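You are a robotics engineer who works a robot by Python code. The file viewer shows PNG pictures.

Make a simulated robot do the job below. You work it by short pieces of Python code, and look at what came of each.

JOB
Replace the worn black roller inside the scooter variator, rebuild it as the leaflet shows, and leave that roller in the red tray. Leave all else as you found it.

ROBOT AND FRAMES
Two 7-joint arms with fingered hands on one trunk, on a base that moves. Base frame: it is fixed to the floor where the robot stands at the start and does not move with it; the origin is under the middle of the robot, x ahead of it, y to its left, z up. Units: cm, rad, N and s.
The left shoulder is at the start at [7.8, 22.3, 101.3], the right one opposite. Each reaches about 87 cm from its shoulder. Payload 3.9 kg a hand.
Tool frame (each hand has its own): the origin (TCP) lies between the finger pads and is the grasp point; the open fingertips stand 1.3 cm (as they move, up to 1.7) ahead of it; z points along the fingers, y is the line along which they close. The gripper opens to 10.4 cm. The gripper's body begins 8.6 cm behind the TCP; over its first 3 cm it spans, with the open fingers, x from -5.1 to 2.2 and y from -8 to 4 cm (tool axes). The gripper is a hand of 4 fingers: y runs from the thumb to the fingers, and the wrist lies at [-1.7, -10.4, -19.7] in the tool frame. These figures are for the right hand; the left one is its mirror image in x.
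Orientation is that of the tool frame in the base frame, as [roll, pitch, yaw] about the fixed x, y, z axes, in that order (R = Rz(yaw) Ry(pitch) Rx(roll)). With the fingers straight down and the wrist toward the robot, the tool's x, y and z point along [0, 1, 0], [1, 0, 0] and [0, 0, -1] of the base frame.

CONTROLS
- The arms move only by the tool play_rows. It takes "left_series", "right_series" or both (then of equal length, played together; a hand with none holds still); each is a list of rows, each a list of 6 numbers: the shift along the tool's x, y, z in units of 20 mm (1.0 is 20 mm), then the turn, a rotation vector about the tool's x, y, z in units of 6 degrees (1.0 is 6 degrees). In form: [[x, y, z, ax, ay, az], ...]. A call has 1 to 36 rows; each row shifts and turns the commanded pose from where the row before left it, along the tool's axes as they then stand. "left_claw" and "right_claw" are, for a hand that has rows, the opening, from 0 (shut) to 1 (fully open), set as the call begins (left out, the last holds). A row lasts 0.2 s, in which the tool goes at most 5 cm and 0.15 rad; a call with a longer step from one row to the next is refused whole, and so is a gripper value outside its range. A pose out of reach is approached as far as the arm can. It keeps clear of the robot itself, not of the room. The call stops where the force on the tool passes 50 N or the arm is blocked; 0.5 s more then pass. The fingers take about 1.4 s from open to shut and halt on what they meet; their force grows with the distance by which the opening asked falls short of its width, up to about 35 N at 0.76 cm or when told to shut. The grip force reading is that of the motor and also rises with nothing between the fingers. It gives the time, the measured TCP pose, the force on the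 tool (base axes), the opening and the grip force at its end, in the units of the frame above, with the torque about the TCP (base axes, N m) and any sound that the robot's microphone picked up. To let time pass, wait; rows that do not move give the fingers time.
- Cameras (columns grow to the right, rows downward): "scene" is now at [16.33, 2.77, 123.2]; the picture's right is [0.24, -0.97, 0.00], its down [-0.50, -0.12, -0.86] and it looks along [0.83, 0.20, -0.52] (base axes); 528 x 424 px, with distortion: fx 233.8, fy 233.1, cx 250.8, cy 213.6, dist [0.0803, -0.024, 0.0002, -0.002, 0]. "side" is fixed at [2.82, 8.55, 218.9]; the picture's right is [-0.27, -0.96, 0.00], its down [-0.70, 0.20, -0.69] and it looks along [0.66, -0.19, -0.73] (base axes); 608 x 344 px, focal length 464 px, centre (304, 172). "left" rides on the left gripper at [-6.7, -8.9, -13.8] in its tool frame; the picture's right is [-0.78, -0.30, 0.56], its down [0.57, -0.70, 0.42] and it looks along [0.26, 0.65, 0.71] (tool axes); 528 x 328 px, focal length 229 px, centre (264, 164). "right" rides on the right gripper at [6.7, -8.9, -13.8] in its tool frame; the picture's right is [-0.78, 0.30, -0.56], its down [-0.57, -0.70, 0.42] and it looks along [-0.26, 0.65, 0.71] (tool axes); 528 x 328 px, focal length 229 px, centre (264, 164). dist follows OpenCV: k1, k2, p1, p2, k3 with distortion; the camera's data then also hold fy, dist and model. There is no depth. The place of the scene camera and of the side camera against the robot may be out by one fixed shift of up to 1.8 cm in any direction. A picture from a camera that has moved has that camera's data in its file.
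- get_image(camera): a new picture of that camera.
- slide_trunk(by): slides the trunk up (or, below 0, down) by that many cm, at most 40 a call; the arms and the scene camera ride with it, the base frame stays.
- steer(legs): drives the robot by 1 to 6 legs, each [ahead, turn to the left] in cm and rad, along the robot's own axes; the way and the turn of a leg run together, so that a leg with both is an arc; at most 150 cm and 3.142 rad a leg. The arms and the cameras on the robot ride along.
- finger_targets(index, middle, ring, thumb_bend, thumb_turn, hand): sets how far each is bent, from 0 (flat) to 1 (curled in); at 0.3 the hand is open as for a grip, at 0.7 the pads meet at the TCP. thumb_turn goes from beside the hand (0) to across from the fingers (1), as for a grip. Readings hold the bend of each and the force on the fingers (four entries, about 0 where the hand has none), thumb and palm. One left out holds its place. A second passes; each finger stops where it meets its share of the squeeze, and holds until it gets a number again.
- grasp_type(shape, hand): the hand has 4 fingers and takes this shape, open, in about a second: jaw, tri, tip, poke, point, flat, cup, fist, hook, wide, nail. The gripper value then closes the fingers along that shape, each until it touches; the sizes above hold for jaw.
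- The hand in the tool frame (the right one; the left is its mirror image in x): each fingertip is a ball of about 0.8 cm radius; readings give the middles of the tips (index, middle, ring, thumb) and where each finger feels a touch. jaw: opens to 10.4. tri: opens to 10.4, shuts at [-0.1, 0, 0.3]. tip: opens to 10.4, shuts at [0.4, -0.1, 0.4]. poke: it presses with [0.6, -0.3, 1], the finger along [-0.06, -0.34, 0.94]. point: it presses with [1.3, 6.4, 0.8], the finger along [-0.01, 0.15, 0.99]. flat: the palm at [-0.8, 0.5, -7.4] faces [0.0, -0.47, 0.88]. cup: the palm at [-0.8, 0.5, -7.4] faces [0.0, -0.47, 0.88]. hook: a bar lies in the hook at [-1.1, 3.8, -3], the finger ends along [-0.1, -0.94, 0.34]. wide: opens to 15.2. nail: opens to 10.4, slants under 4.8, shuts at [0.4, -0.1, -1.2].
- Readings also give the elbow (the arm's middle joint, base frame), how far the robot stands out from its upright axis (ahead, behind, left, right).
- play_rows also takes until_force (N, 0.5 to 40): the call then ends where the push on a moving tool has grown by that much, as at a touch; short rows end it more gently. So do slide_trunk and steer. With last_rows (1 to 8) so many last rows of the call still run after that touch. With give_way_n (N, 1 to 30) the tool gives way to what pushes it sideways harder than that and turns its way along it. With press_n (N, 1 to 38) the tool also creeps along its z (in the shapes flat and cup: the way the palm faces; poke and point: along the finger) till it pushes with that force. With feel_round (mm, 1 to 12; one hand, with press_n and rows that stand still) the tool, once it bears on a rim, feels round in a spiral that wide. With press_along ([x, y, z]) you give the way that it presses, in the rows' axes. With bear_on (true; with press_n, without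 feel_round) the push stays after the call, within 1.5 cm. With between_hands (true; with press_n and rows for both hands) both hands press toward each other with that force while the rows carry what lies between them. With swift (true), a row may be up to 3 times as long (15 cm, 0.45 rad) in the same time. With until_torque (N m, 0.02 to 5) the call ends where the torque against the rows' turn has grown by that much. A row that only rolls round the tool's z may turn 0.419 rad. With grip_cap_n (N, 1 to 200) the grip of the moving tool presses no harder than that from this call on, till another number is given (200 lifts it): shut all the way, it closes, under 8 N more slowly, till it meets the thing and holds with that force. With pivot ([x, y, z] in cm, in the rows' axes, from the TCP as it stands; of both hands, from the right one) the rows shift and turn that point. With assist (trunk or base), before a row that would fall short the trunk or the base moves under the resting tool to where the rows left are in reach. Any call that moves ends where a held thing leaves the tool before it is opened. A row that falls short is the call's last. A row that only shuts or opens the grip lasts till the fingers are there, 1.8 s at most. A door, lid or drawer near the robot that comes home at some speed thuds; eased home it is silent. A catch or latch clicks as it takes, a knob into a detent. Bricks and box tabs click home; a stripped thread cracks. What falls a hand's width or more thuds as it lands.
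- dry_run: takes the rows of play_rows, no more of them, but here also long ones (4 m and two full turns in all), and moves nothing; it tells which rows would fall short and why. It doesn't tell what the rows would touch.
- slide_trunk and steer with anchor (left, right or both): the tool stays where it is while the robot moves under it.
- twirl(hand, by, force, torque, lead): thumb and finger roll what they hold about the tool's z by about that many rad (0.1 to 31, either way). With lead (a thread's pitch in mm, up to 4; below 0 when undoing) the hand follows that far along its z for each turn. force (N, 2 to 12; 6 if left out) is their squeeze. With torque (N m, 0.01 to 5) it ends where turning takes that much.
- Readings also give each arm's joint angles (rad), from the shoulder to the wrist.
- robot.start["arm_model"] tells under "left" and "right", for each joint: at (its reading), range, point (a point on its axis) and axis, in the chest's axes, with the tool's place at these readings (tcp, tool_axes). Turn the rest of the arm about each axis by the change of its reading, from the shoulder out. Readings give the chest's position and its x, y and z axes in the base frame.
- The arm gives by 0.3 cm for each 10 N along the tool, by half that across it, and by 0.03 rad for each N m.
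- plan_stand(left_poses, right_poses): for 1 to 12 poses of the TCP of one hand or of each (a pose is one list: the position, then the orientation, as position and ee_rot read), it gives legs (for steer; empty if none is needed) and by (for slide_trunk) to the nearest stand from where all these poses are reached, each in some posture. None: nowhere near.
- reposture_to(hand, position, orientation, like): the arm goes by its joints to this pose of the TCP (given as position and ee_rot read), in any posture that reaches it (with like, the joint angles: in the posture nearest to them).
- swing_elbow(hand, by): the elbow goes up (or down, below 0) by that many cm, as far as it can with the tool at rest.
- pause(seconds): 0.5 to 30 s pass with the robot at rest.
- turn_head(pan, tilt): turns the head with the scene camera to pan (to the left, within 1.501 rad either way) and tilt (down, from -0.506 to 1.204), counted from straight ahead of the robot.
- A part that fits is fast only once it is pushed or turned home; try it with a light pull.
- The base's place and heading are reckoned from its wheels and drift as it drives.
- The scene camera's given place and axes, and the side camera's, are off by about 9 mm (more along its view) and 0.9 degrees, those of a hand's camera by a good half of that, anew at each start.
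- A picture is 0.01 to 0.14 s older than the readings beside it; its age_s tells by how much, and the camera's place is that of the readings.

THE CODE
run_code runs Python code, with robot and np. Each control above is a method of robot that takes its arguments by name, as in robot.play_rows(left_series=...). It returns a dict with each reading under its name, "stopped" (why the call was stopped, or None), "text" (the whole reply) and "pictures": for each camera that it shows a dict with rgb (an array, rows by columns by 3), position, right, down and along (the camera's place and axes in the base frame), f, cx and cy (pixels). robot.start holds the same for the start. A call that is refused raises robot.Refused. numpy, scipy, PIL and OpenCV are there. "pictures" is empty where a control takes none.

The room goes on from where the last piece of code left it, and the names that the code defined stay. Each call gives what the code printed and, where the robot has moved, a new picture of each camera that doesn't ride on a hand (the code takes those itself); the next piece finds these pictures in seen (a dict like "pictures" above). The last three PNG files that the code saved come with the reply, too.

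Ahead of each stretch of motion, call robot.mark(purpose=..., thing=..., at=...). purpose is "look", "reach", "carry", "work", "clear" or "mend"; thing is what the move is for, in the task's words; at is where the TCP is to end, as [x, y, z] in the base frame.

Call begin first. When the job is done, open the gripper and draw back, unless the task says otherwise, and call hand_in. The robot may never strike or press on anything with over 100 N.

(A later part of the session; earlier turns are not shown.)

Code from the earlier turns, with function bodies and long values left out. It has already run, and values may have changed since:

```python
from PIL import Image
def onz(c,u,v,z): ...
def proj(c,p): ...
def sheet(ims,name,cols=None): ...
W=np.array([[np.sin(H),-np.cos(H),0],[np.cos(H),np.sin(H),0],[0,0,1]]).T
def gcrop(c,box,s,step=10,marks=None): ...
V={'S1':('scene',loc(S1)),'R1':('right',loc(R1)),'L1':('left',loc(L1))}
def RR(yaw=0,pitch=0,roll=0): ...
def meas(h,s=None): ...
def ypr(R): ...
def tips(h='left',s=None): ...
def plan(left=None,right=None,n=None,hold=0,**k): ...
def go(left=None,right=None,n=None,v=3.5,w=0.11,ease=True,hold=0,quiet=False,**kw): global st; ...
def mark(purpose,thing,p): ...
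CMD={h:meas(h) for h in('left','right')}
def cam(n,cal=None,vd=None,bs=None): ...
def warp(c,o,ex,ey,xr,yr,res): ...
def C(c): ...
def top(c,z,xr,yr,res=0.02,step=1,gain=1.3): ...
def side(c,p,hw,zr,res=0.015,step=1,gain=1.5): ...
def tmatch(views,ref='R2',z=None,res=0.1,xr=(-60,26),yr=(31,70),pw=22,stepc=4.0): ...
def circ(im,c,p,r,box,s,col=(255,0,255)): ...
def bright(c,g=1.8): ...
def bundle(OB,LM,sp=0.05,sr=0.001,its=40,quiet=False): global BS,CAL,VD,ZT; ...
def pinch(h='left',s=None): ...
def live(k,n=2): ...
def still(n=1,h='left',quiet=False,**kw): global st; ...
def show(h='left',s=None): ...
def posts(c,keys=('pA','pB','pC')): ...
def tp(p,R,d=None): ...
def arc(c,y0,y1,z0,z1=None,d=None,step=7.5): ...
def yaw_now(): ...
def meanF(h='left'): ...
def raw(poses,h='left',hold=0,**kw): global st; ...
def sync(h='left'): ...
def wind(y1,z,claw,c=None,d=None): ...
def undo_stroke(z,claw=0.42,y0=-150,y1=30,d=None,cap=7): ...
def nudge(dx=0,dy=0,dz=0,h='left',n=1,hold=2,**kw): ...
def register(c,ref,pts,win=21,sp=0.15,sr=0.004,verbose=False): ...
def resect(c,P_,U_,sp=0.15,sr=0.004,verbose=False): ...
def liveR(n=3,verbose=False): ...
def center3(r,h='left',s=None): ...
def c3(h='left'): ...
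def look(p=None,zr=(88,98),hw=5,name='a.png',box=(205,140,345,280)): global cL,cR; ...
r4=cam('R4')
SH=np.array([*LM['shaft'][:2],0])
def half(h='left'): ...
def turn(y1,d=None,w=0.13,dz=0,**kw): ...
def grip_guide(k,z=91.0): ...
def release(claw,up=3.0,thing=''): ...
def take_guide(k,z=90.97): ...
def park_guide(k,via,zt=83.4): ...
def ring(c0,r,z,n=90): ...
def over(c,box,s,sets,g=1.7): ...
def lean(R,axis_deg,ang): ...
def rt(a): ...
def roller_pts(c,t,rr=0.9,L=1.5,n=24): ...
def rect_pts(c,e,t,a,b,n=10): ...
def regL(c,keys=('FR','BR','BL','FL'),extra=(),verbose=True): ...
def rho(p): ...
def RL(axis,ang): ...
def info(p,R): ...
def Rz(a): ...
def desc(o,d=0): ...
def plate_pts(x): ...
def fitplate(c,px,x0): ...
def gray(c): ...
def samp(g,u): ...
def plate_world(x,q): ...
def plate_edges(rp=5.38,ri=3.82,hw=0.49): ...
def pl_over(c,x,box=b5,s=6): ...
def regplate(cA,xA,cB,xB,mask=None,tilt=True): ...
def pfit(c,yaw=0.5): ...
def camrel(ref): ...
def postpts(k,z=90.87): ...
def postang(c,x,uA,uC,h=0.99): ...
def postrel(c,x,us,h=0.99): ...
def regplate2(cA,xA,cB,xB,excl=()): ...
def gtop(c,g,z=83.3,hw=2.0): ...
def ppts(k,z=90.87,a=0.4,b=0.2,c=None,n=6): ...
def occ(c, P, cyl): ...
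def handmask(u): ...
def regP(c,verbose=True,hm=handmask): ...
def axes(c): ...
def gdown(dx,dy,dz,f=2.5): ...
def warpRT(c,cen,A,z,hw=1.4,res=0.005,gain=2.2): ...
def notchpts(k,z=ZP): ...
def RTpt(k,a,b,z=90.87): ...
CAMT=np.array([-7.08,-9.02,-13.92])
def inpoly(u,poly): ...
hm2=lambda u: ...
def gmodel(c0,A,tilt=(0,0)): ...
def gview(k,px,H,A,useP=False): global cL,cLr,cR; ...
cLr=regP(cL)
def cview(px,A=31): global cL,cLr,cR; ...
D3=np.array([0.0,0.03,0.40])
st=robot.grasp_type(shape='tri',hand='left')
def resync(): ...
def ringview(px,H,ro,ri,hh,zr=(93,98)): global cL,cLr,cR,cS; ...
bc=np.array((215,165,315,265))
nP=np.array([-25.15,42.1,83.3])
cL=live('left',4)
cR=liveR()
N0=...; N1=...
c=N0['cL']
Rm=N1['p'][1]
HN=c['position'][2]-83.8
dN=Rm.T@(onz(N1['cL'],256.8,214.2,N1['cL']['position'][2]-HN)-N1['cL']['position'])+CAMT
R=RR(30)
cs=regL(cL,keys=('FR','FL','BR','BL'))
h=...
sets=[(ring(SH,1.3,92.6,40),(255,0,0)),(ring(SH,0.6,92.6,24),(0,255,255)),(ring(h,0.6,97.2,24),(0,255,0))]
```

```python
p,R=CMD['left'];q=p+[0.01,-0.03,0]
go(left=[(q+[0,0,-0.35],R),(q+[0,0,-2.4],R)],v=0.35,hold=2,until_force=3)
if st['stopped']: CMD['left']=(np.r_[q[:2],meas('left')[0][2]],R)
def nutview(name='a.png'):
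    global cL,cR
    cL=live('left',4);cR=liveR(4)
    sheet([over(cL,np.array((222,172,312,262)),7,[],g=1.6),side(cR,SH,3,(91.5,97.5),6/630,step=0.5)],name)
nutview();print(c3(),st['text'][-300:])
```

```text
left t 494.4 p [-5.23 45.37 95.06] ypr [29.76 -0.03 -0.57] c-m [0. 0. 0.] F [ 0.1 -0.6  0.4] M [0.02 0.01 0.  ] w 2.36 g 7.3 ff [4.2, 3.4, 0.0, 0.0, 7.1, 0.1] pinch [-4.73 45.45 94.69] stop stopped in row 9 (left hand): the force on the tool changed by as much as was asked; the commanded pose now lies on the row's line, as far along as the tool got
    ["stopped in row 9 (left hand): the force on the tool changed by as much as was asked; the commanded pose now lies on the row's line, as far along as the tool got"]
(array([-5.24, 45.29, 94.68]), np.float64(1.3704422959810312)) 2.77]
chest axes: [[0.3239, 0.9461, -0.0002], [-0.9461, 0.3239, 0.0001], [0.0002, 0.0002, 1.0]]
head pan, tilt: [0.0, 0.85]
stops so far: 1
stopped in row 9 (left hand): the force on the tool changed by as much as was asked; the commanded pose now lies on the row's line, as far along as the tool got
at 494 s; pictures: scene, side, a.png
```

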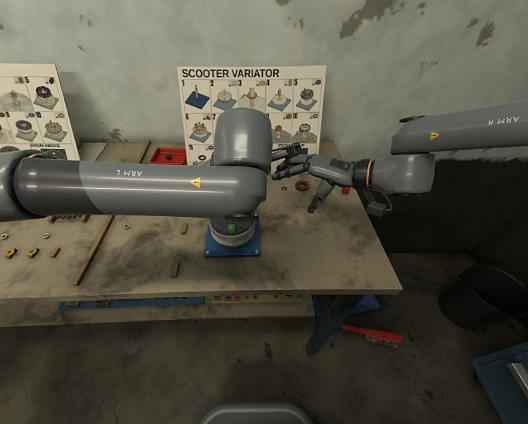

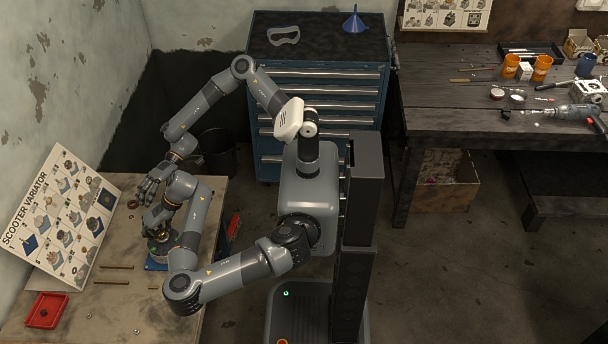

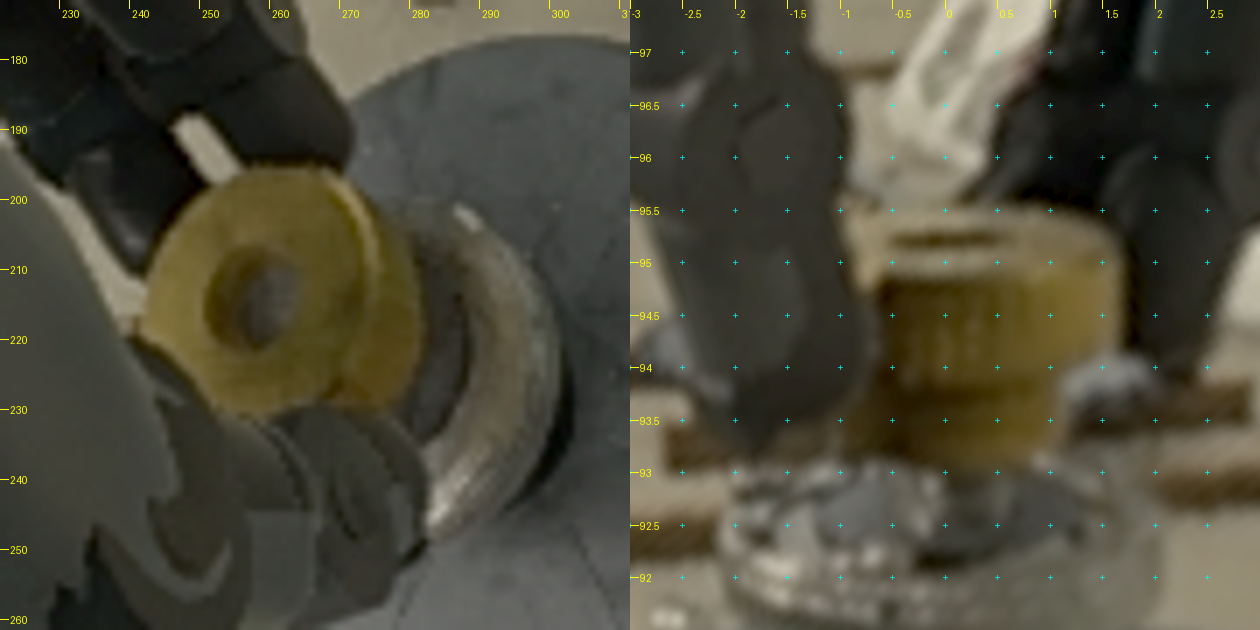

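```python
dX=np.array([0.05,-0.09,0.40]);print(center3(0))
mark('work','top nut',np.r_[SH[:2],94.4])
z0=c3()[0][2]
turn(-150,d=dX,w=0.13,press_n=2.5,press_along=[0,0,1]);show();print(c3(),'dz',c3()[0][2]-z0)
nutview()
```

```text
(array([ 0.06, -0.06,  0.38]), np.float64(1.3704422959810312))
left t 500.8 p [-5.34 45.25 95.04] ypr [-150.22    0.21    0.63] c-m [ 0.16 -0.06  0.  ] F [0.53 4.31 1.5 ] M [ 0.01  0.   -0.01] w 2.3 g 6.8 ff [2.8, 2.9, 0.0, 0.2, 8.9, 0.1] pinch [-5.8  45.25 94.69] stop None
(array([-5.3 , 45.41, 94.68]), np.float64(1.4001144514379262)) dz 0.004731844380671646
at 501 s; pictures: scene, side, a.png
```

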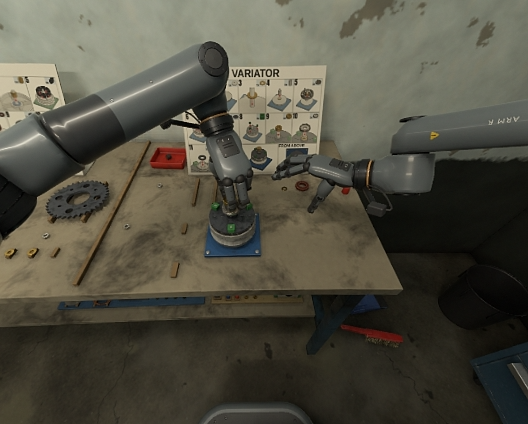

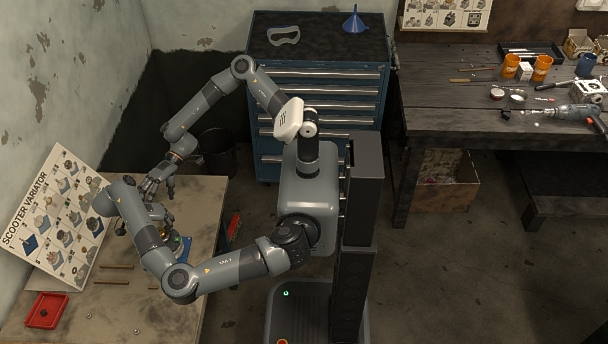

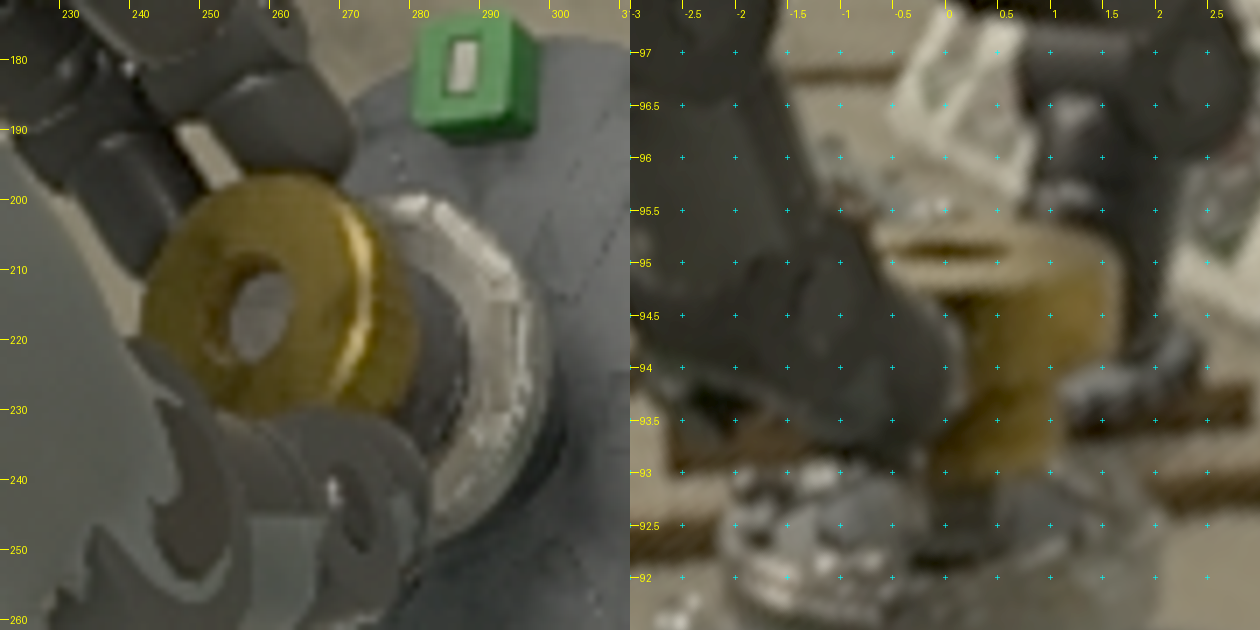

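```python
p,R=CMD['left'];SHc=(p+R@dX)[:2]+[0.01,0.08];print(SHc,p)
ZT=[p[2]]
def rollposes(y0,y1,z0,z1,step):
    n=int(np.ceil(abs(y1-y0)/step))+1;s=np.linspace(0,1,n+1)[1:]
    v=np.minimum(1,np.minimum(s*n,(1-s)*n+1)/2);s=np.cumsum(v)/v.sum()
    return [(np.r_[SHc,z0+(z1-z0)*t],RR(y0+(y1-y0)*t)) for t in s]
def back(y1=30,claw=0.42):
    y0=yaw_now();p=CMD['left'][0]
    raw([(np.r_[SHc,p[2]],RR(y0))]*2+rollposes(y0,y1,p[2],p[2],21),left_claw=claw)
    if st['stopped']: print('back',st['stopped'])
def stroke(y1=-150,cap=7,step=8.3,**kw):
    still(1,left_claw=0.0,grip_cap_n=cap,quiet=True);f0=np.array(st['left_contact_force'])@W;c0=c3()[0]
    y0=yaw_now();z=CMD['left'][0][2];ps=rollposes(y0,y1,z,z-0.175*(y0-y1)/360,step)
    raw(ps,**kw)
    if st['stopped']:
        pm,Rm=meas('left');ym=ypr(Rm)[0];CMD['left']=(np.r_[SHc,z-0.175*(y0-ym)/360],RR(ym))
    print('t',st['time'],'c0',c0,'F0',f0,'| end',c3()[0],'yaw',ypr(meas('left')[1])[0].round(1),'F',np.array(st['left_contact_force'])@W,'M',np.array(st['left_moment'])@W,'ff',st['left_finger forces'],st['stopped'])
ims=[]
for i in range(2):
    back()
    if st['stopped']: break
    stroke()
    cR=liveR(3);ims.append(side(cR,SH,3,(91.5,97.5),6/630,step=0.5))
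    if st['stopped']: break
sheet(ims,'a.png')
```

```text
[-5.17 45.37] [-5.18 45.19 95.04]
t 510.1 c0 [-5.17 45.41 94.31] F0 [-0.63  0.31 -0.5 ] | end [-5.21 45.51 94.32] yaw -150.1 F [ 3.47  1.29 -0.1 ] M [-0.03 -0.01  0.04] ff [5.0, 3.4, 0.1, 0.0, 7.5, 0.1] None
t 520.4 c0 [-5.34 45.34 94.48] F0 [-0.52  2.15  0.2 ] | end [-5.23 45.43 94.38] yaw -149.8 F [ 1.4  -0.68  0.3 ] M [-0.04 -0.04  0.  ] ff [5.3, 2.5, 0.0, 0.0, 5.7, 0.0] None
at 520 s; pictures: scene, side, a.png
```

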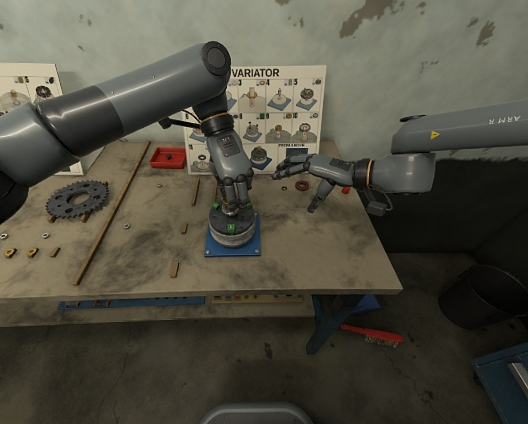

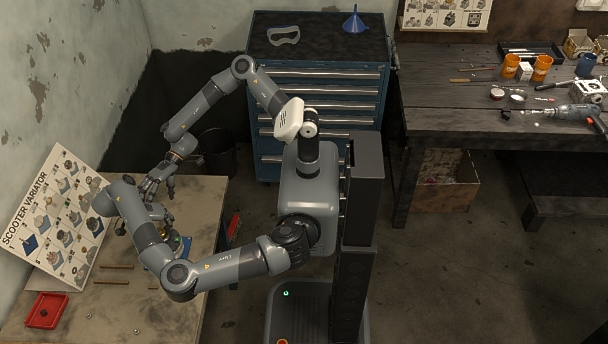

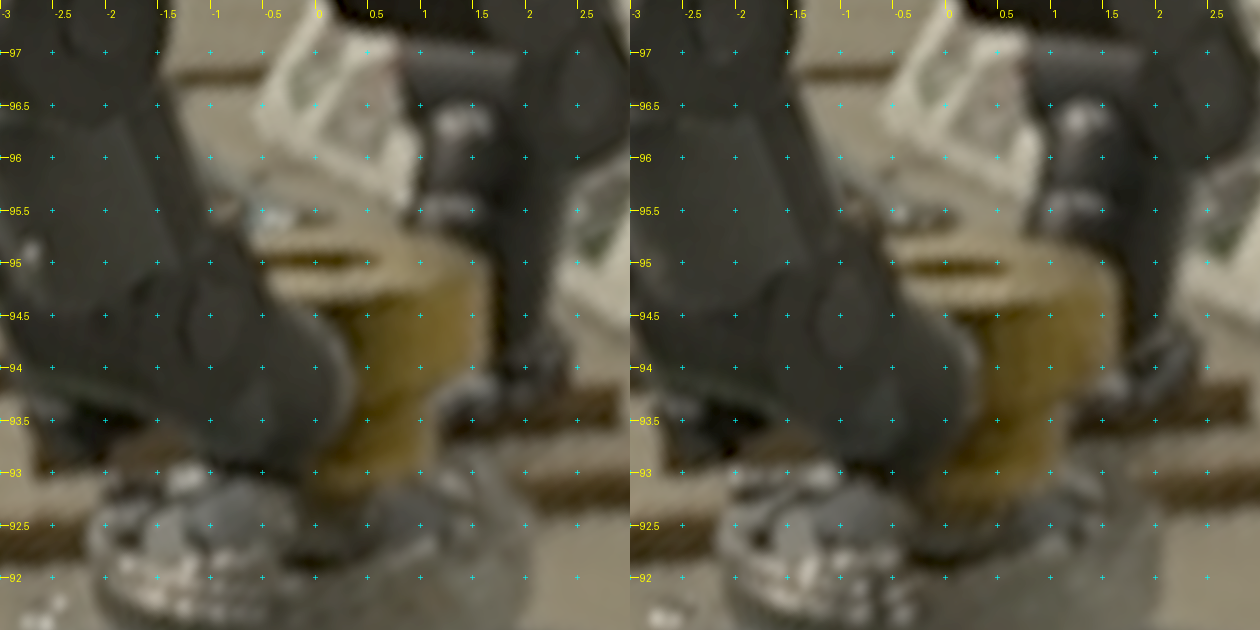

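```python
SHc=SHc+[0.04,0.0]
ims=[]
for i in range(4):
    if i==0:
        y0=yaw_now();p=CMD['left'][0]
        raw([(p,RR(y0))]*2+rollposes(y0,30,p[2],p[2]+0.13,21),left_claw=0.42)
    else: back()
    if st['stopped']: break
    stroke()
    cR=liveR(3);ims.append(side(cR,SH,3,(91.5,96.5),6/600,step=0.5))
    if st['stopped']: break
sheet(ims,'a.png',2)
```

```text
t 531.0 c0 [-5.16 45.4  94.68] F0 [-0.23  1.29  0.  ] | end [-5.09 45.39 94.42] yaw -150.0 F [0.91 0.42 0.5 ] M [0.04 0.   0.04] ff [2.4, 4.5, 0.1, 0.0, 7.0, 0.0] None
t 541.6 c0 [-5.14 45.44 94.62] F0 [-0.64  0.94  0.5 ] | end [-5.44 45.43 94.7 ] yaw -149.6 F [ 0.92 -0.21  0.4 ] M [0.02 0.01 0.01] ff [3.9, 4.2, 0.0, 0.0, 6.6, 0.0] None
t 552.4 c0 [-5.29 45.5  94.64] F0 [0.87 1.46 0.  ] | end [-5.31 45.27 94.68] yaw -149.6 F [-0.52  1.83 -0.7 ] M [0.   0.02 0.01] ff [4.2, 3.1, 0.1, 0.0, 7.5, 0.0] None
t 563.4 c0 [-5.12 45.5  94.64] F0 [-0.51  0.57 -0.8 ] | end [-5.17 45.49 94.57] yaw -149.6 F [ 0.04 -1.04 -1.  ] M [0.02 0.02 0.01] ff [3.9, 2.7, 0.0, 0.0, 5.0, 0.0] None
at 563 s; pictures: scene, side, a.png
```

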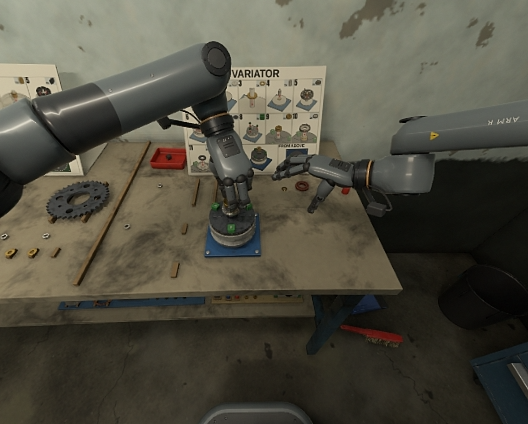

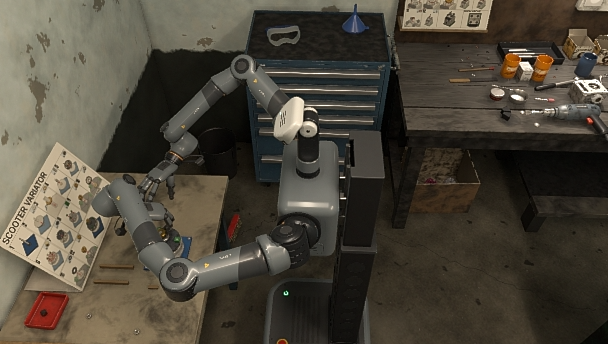

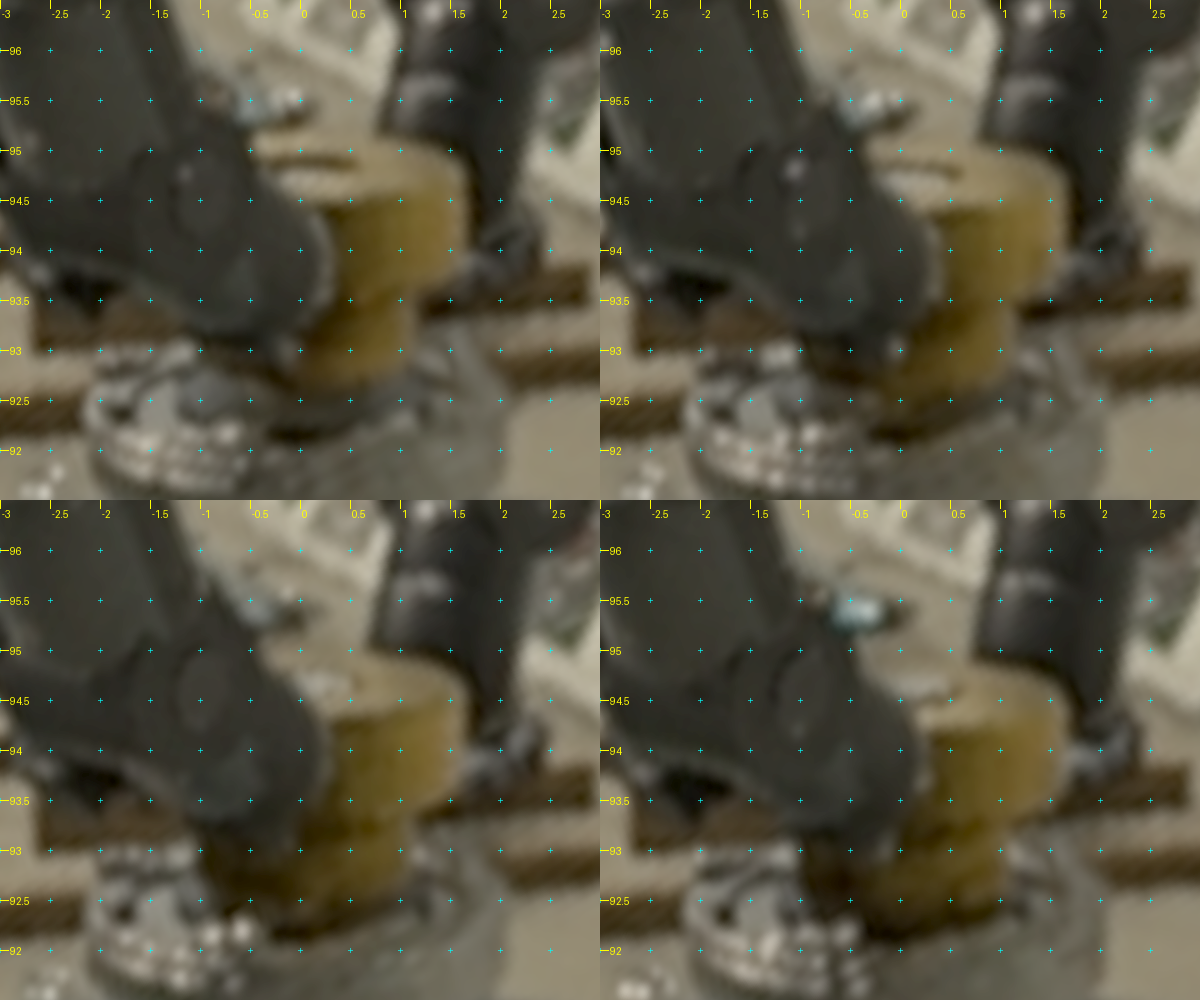

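```python
y0=yaw_now();p=CMD['left'][0]
raw([(p,RR(y0))]*2+rollposes(y0,30,p[2],p[2]-0.48,21),left_claw=0.42);print(st['stopped'],c3())
if not st['stopped']:
    stroke(cap=10,until_torque=0.09)
    nutview()
```

```text
None (array([-5.35, 45.41, 94.27]), np.float64(2.351512282137282))
t 574.0 c0 [-5.25 45.45 94.12] F0 [-1.6   2.52 -0.2 ] | end [-5.36 45.52 94.2 ] yaw -149.6 F [ 1.5 -1.6 -0.4] M [-0.01  0.02  0.  ] ff [5.5, 3.3, 0.1, 0.0, 6.6, 0.0] None
at 574 s; pictures: scene, side, a.png
```

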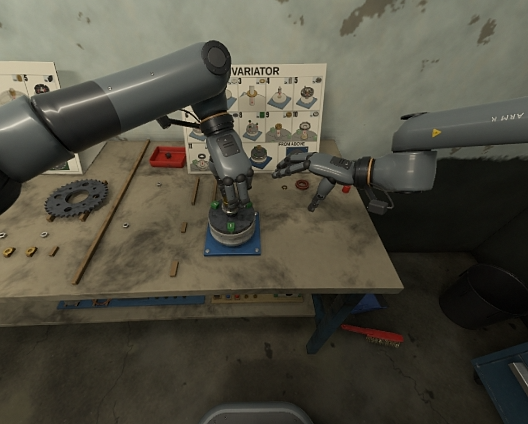

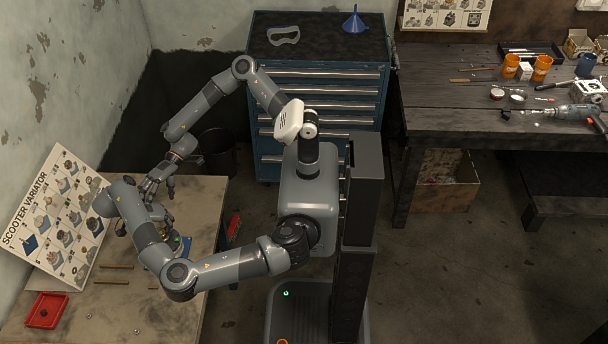

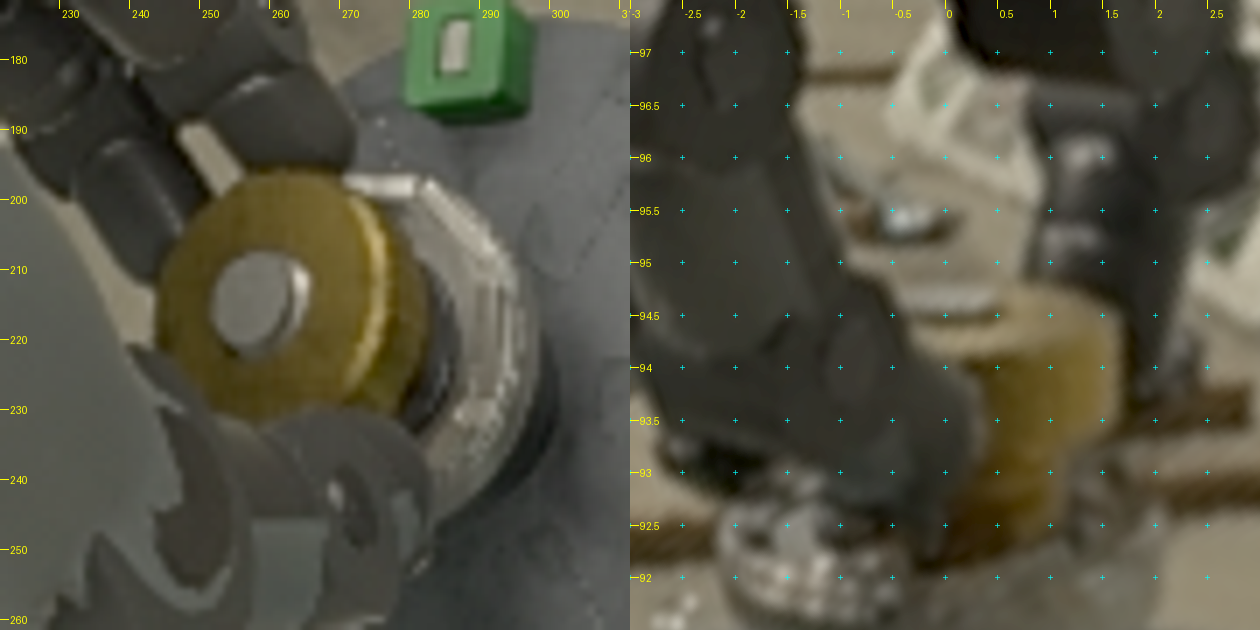

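```python
y0=yaw_now();p=CMD['left'][0]
raw([(p,RR(y0))]*2+rollposes(y0,30,p[2],p[2]-0.15,21),left_claw=0.42);print(st['stopped'],c3())
if not st['stopped']:
    stroke(cap=16,step=5.5,until_torque=0.1)
    print(st['text'][-250:])
    nutview()
```

```text
None (array([-5.5 , 45.28, 93.97]), np.float64(2.3319886130685665))
t 582.5 c0 [-5.4  45.36 93.85] F0 [-0.35  0.72  0.2 ] | end [-5.12 45.38 93.85] yaw -20.6 F [-0.43  1.86  0.7 ] M [-0.02 -0.05  0.07] ff [7.8, 10.1, 0.0, 0.1, 14.7, 0.0] stopped in row 11 (left hand): the torque grew by the amount asked; the commanded pose is now the measured one
1, 112.31]
chest axes: [[0.324, 0.9461, -0.0005], [-0.9461, 0.324, 0.0], [0.0002, 0.0004, 1.0]]
head pan, tilt: [0.0, 0.85]
stops so far: 1
stopped in row 11 (left hand): the torque grew by the amount asked; the commanded pose is now the measured one
at 582 s; pictures: scene, side, a.png
```

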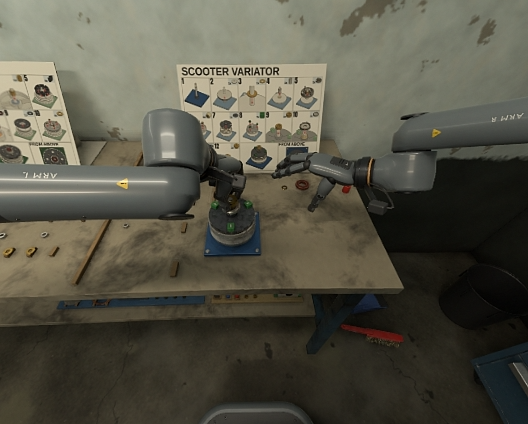

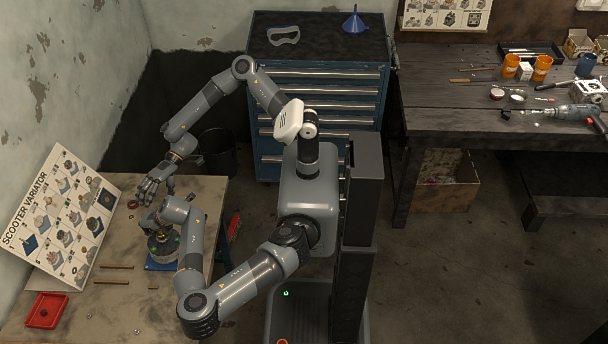

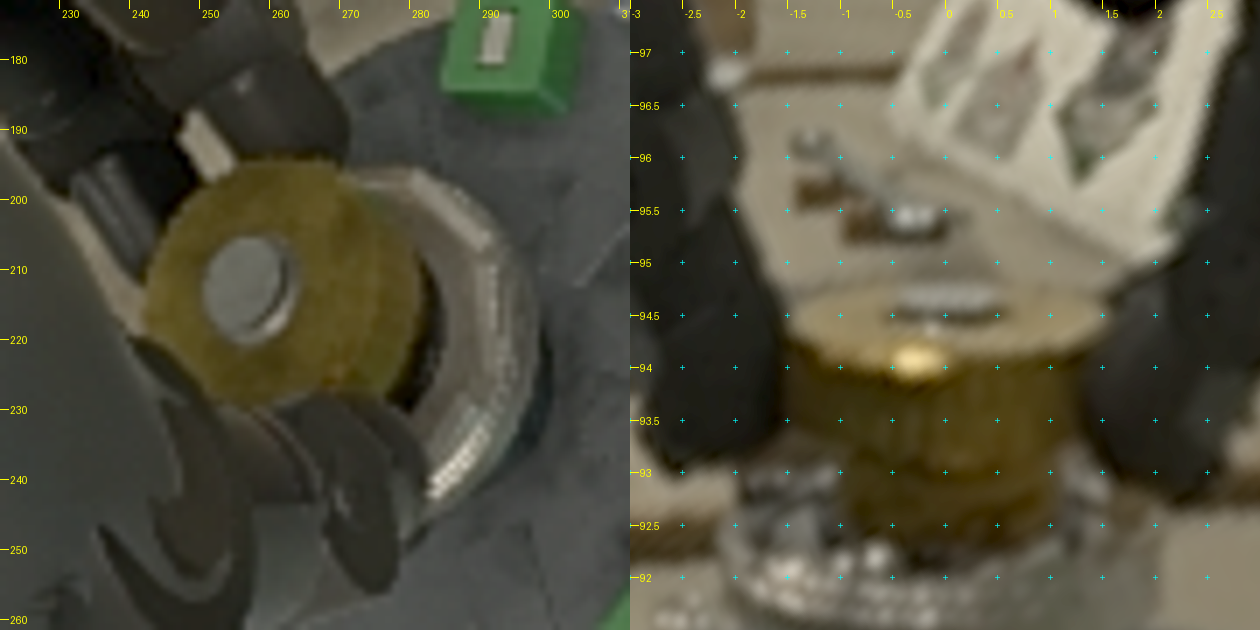

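```python
cR=liveR(8);NT0=dict(p=meas('left'),cL=live('left',8),cR=cR)
u=proj(cR,np.r_[SH[:2],93.2][None])[0];bN=np.array((int(u[0])-28,int(u[1])-26,int(u[0])+28,int(u[1])+40))
sheet([side(cR,SH,3,(89,95.5),6/700,step=0.5),side(r4,SH,3,(89,95.5),6/700,step=0.5)],'a.png')
print([k for k in V if k[0]=='L'])
ims=[]
for n in('L4','L5','L6','L7','L8'):
    c=cam(n);ims.append(top(c,94.45,(-7.5,-3),(43,47.5),0.012,gain=1.6))
ims.append(top(NT0['cL'],94.45,(-7.5,-3),(43,47.5),0.012,gain=1.6))
sheet(ims,'b.png',3)
```

```text
['L1', 'L2', 'L3', 'L4', 'L5', 'L6', 'L7', 'L8', 'L9', 'L10', 'L11', 'L12', 'L13', 'L14', 'L15', 'L16']
at 582 s; pictures: a.png, b.png
```

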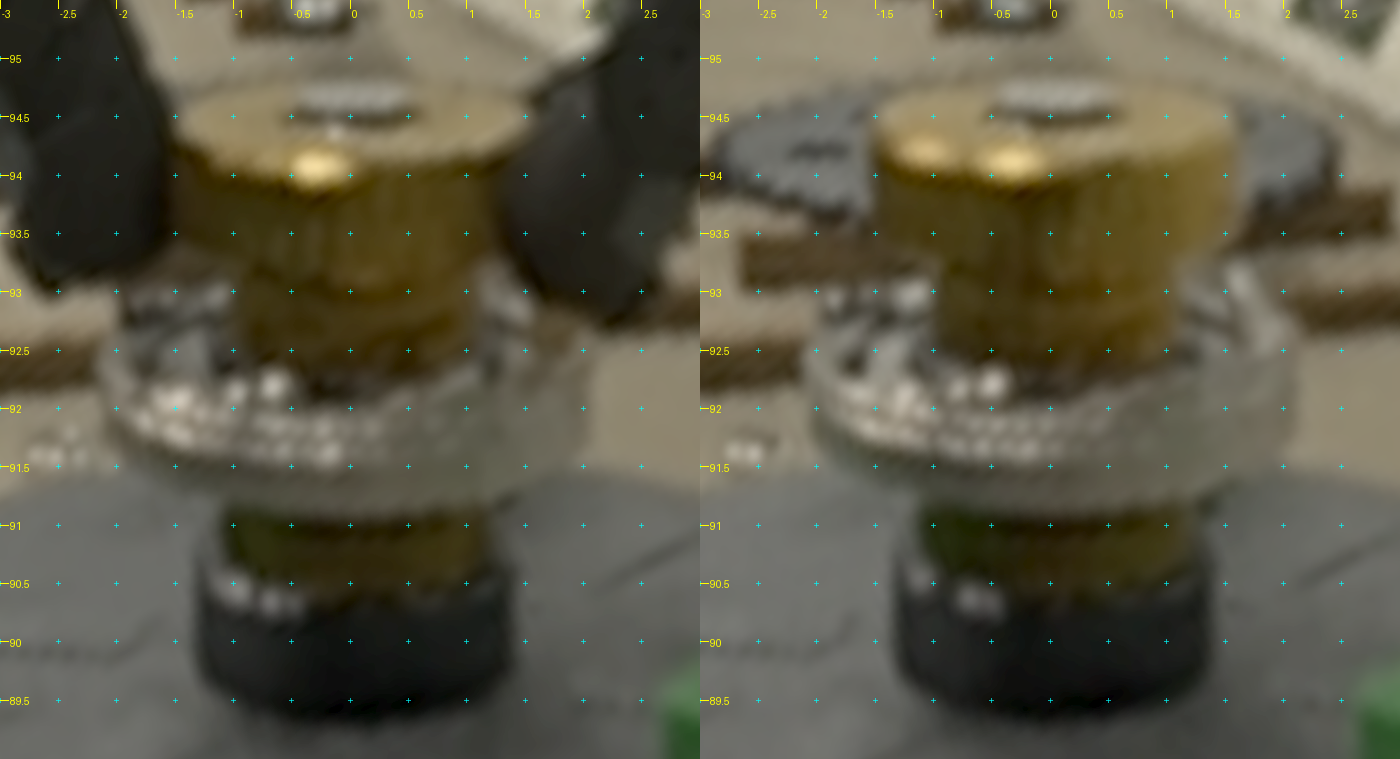

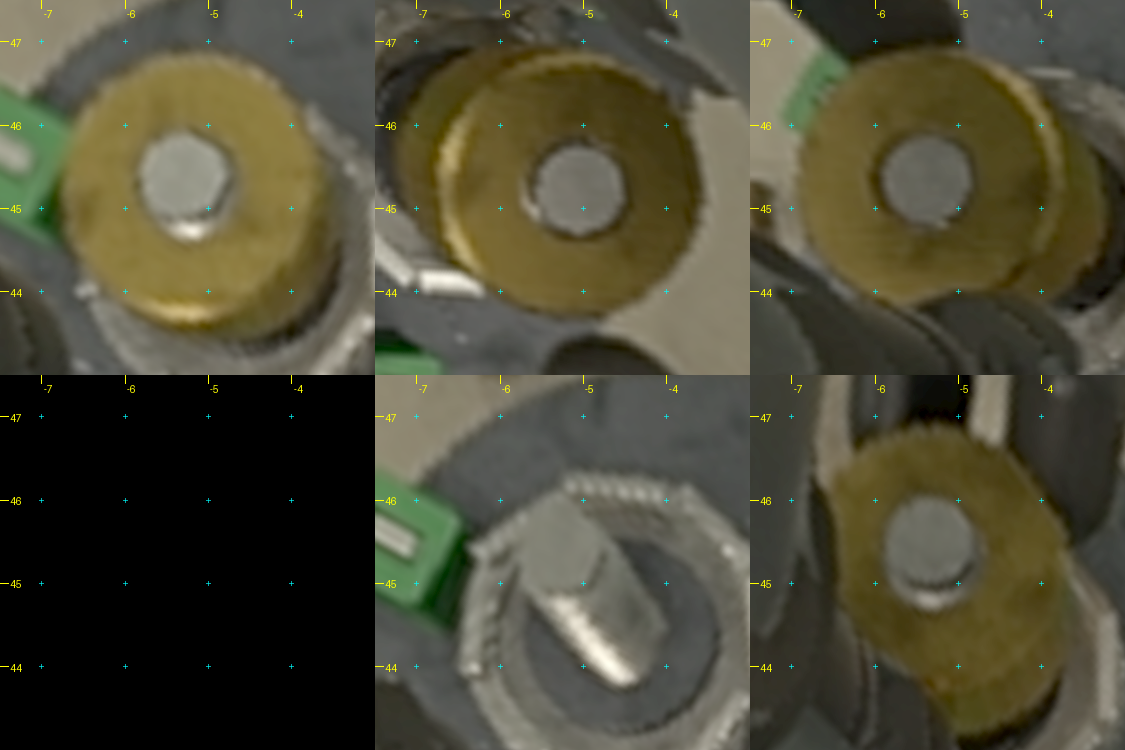

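```python
y0=yaw_now();p=CMD['left'][0]
raw([(p,RR(y0-2.0*i)) for i in range(1,13)],until_torque=0.1,left_claw=0.0,grip_cap_n=20)
show()
NT1=dict(p=meas('left'),cL=live('left',8),cR=liveR(6))
ims=[top(N_['cL'],94.45,(-7.5,-3),(43,47.5),0.008,gain=2.0) for N_ in(NT0,NT1)]
sheet(ims+[side(NT1['cR'],SH,3,(89,95.5),6/520,step=0.5)],'a.png')
```

```text
left t 586.0 p [-5.23 45.41 94.24] ypr [-33.56   0.21   0.06] c-m [0. 0. 0.] F [-0.12 -1.2  -0.6 ] M [ 0.04 -0.01  0.14] w 2.28 g 19.7 ff [9.3, 11.5, 0.0, 0.1, 19.2, 0.1] pinch [-4.93 45.13 93.88] stop stopped in row 8 (left hand): the torque grew by the amount asked; the commanded pose is now the measured one
    ['stopped in row 8 (left hand): the torque grew by the amount asked; the commanded pose is now the measured one']
at 586 s; pictures: scene, side, a.png
```

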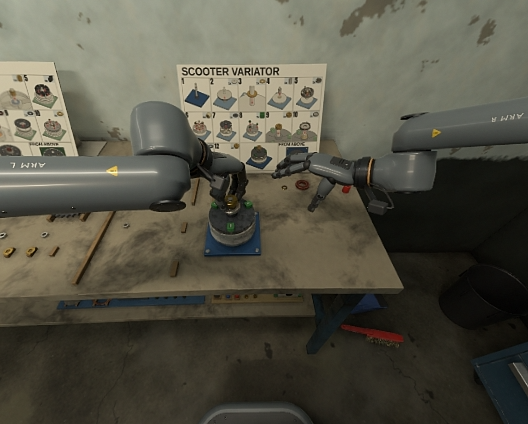

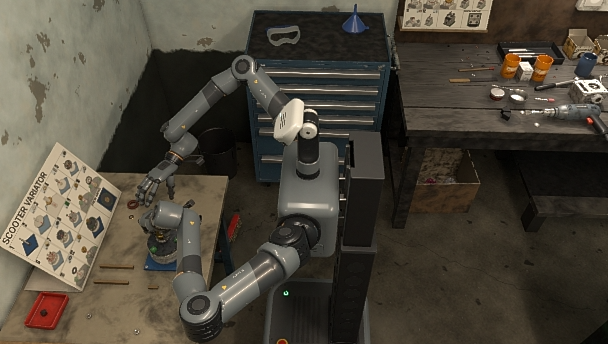

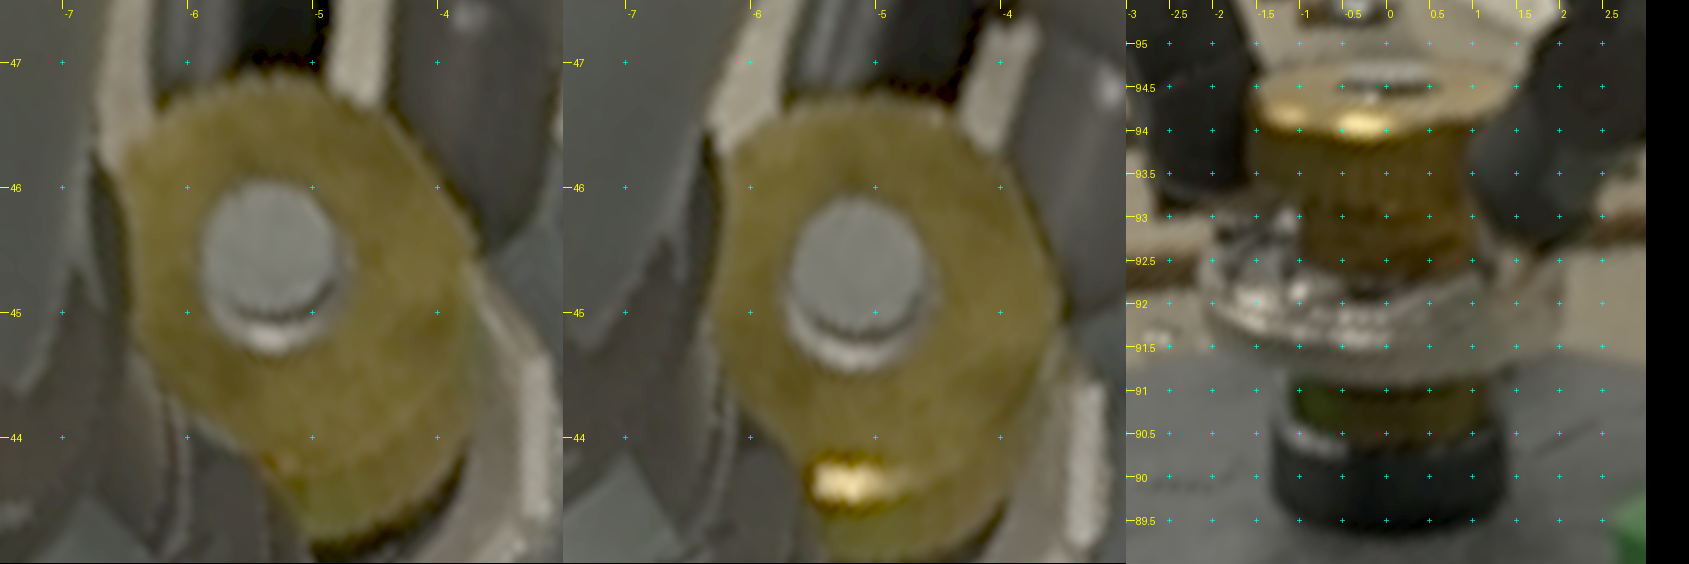

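```python
p,R=CMD['left'];pr,Rr=CMD['right'];print(pr,meas('right')[0])
pl=np.array([-19,40,104.]);pr2=pr+[9,-8,9]
a,e=plan(left=[(p+[0,0,3],R),(p+[-2,-0.7,6.5],R),(pl,R)],right=[(pr+[1.5,-1,2],Rr),(pr2,Rr)],v=2.6)
d=robot.dry_run(**a);print(d['text'][:400])
mark('clear','top nut',pl)
go(left=[(p,R)],n=1,left_claw=0.5,grip_cap_n=200,quiet=True);print(st['stopped'],st['left_finger forces'])
cRf=liveR(6)
go(left=[(p+[0,0,3],R),(p+[-2,-0.7,6.5],R),(pl,R)],right=[(pr+[1.5,-1,2],Rr),(pr2,Rr)],v=2.6,left_claw=0.7)
cL=live('left',6);cR=live('right',6);cS=live('scene',6)
sheet([gcrop(bright(cL,1.5),(200,20,528,328),2.8),side(cRf,SH,6.5,(84,96.5),13/900,gain=1.8)],'a.png')
Image.fromarray(np.asarray(cS['rgb']).astype('uint8')).crop((40,50,400,310)).resize((1440,1040),Image.BICUBIC).save('b.png')
sheet([side(cR,SH,7,(82,97),14/800,gain=1.8),side(r4,SH,7,(82,97),14/800,gain=1.8)],'c.png')
```

```text
[ 9.68 50.63 92.34] [ 9.74 50.54 92.38]
right hand would fall short: row 8, 9, 10 (row 8: joint 3, 5 at its end (1 is at the shoulder); short by 0.5 cm and 0.0 rad; another posture of the arm reaches the last pose; with assist the robot looks for a place from which the rows are in reach)
left fingertips at the last pose, as now bent (base frame): [[86.2, 31.1, 103.7], [84.9, 32.6, 103.7], [81.9, 32.7, 110.6], [82.4, 29.4, 103.8]]
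right 
None [0.0, 0.1, 0.1, 0.0, 0.0, 0.0]
left t 590.2 p [-16.66  41.01 103.43] ypr [-33.73   0.21  -0.17] c-m [-2.34 -1.01  0.57] F [0.95 0.01 0.1 ] M [ 0.01 -0.01  0.02] w 7.35 g 0.0 ff [0.1, 0.0, 0.1, 0.0, 0.0, 0.0] pinch [-16.28  40.67 103.07] stop None
    ['right hand out of reach, approached as far as the arm can: row 8 (row 8: joint 3, 5 at its end (1 is at the shoulder); short by 0.4 cm and 0.0 rad)']
right t 590.2 p [ 17.3   44.06 100.03] ypr [54.81 32.1   7.92] c-m [ 1.38 -1.43  1.31] F [ 0.47  0.48 -0.2 ] M [0.   0.02 0.01] w 10.37 g 0.0 ff [0.0, 0.0, 0.0, 0.1, 0.0, 0.1] pinch [16.93 43.56 99.93] stop None
    ['right hand out of reach, approached as far as the arm can: row 8 (row 8: joint 3, 5 at its end (1 is at the shoulder); short by 0.4 cm and 0.0 rad)']
at 590 s; pictures: scene, side, a.png, b.png, c.png
```

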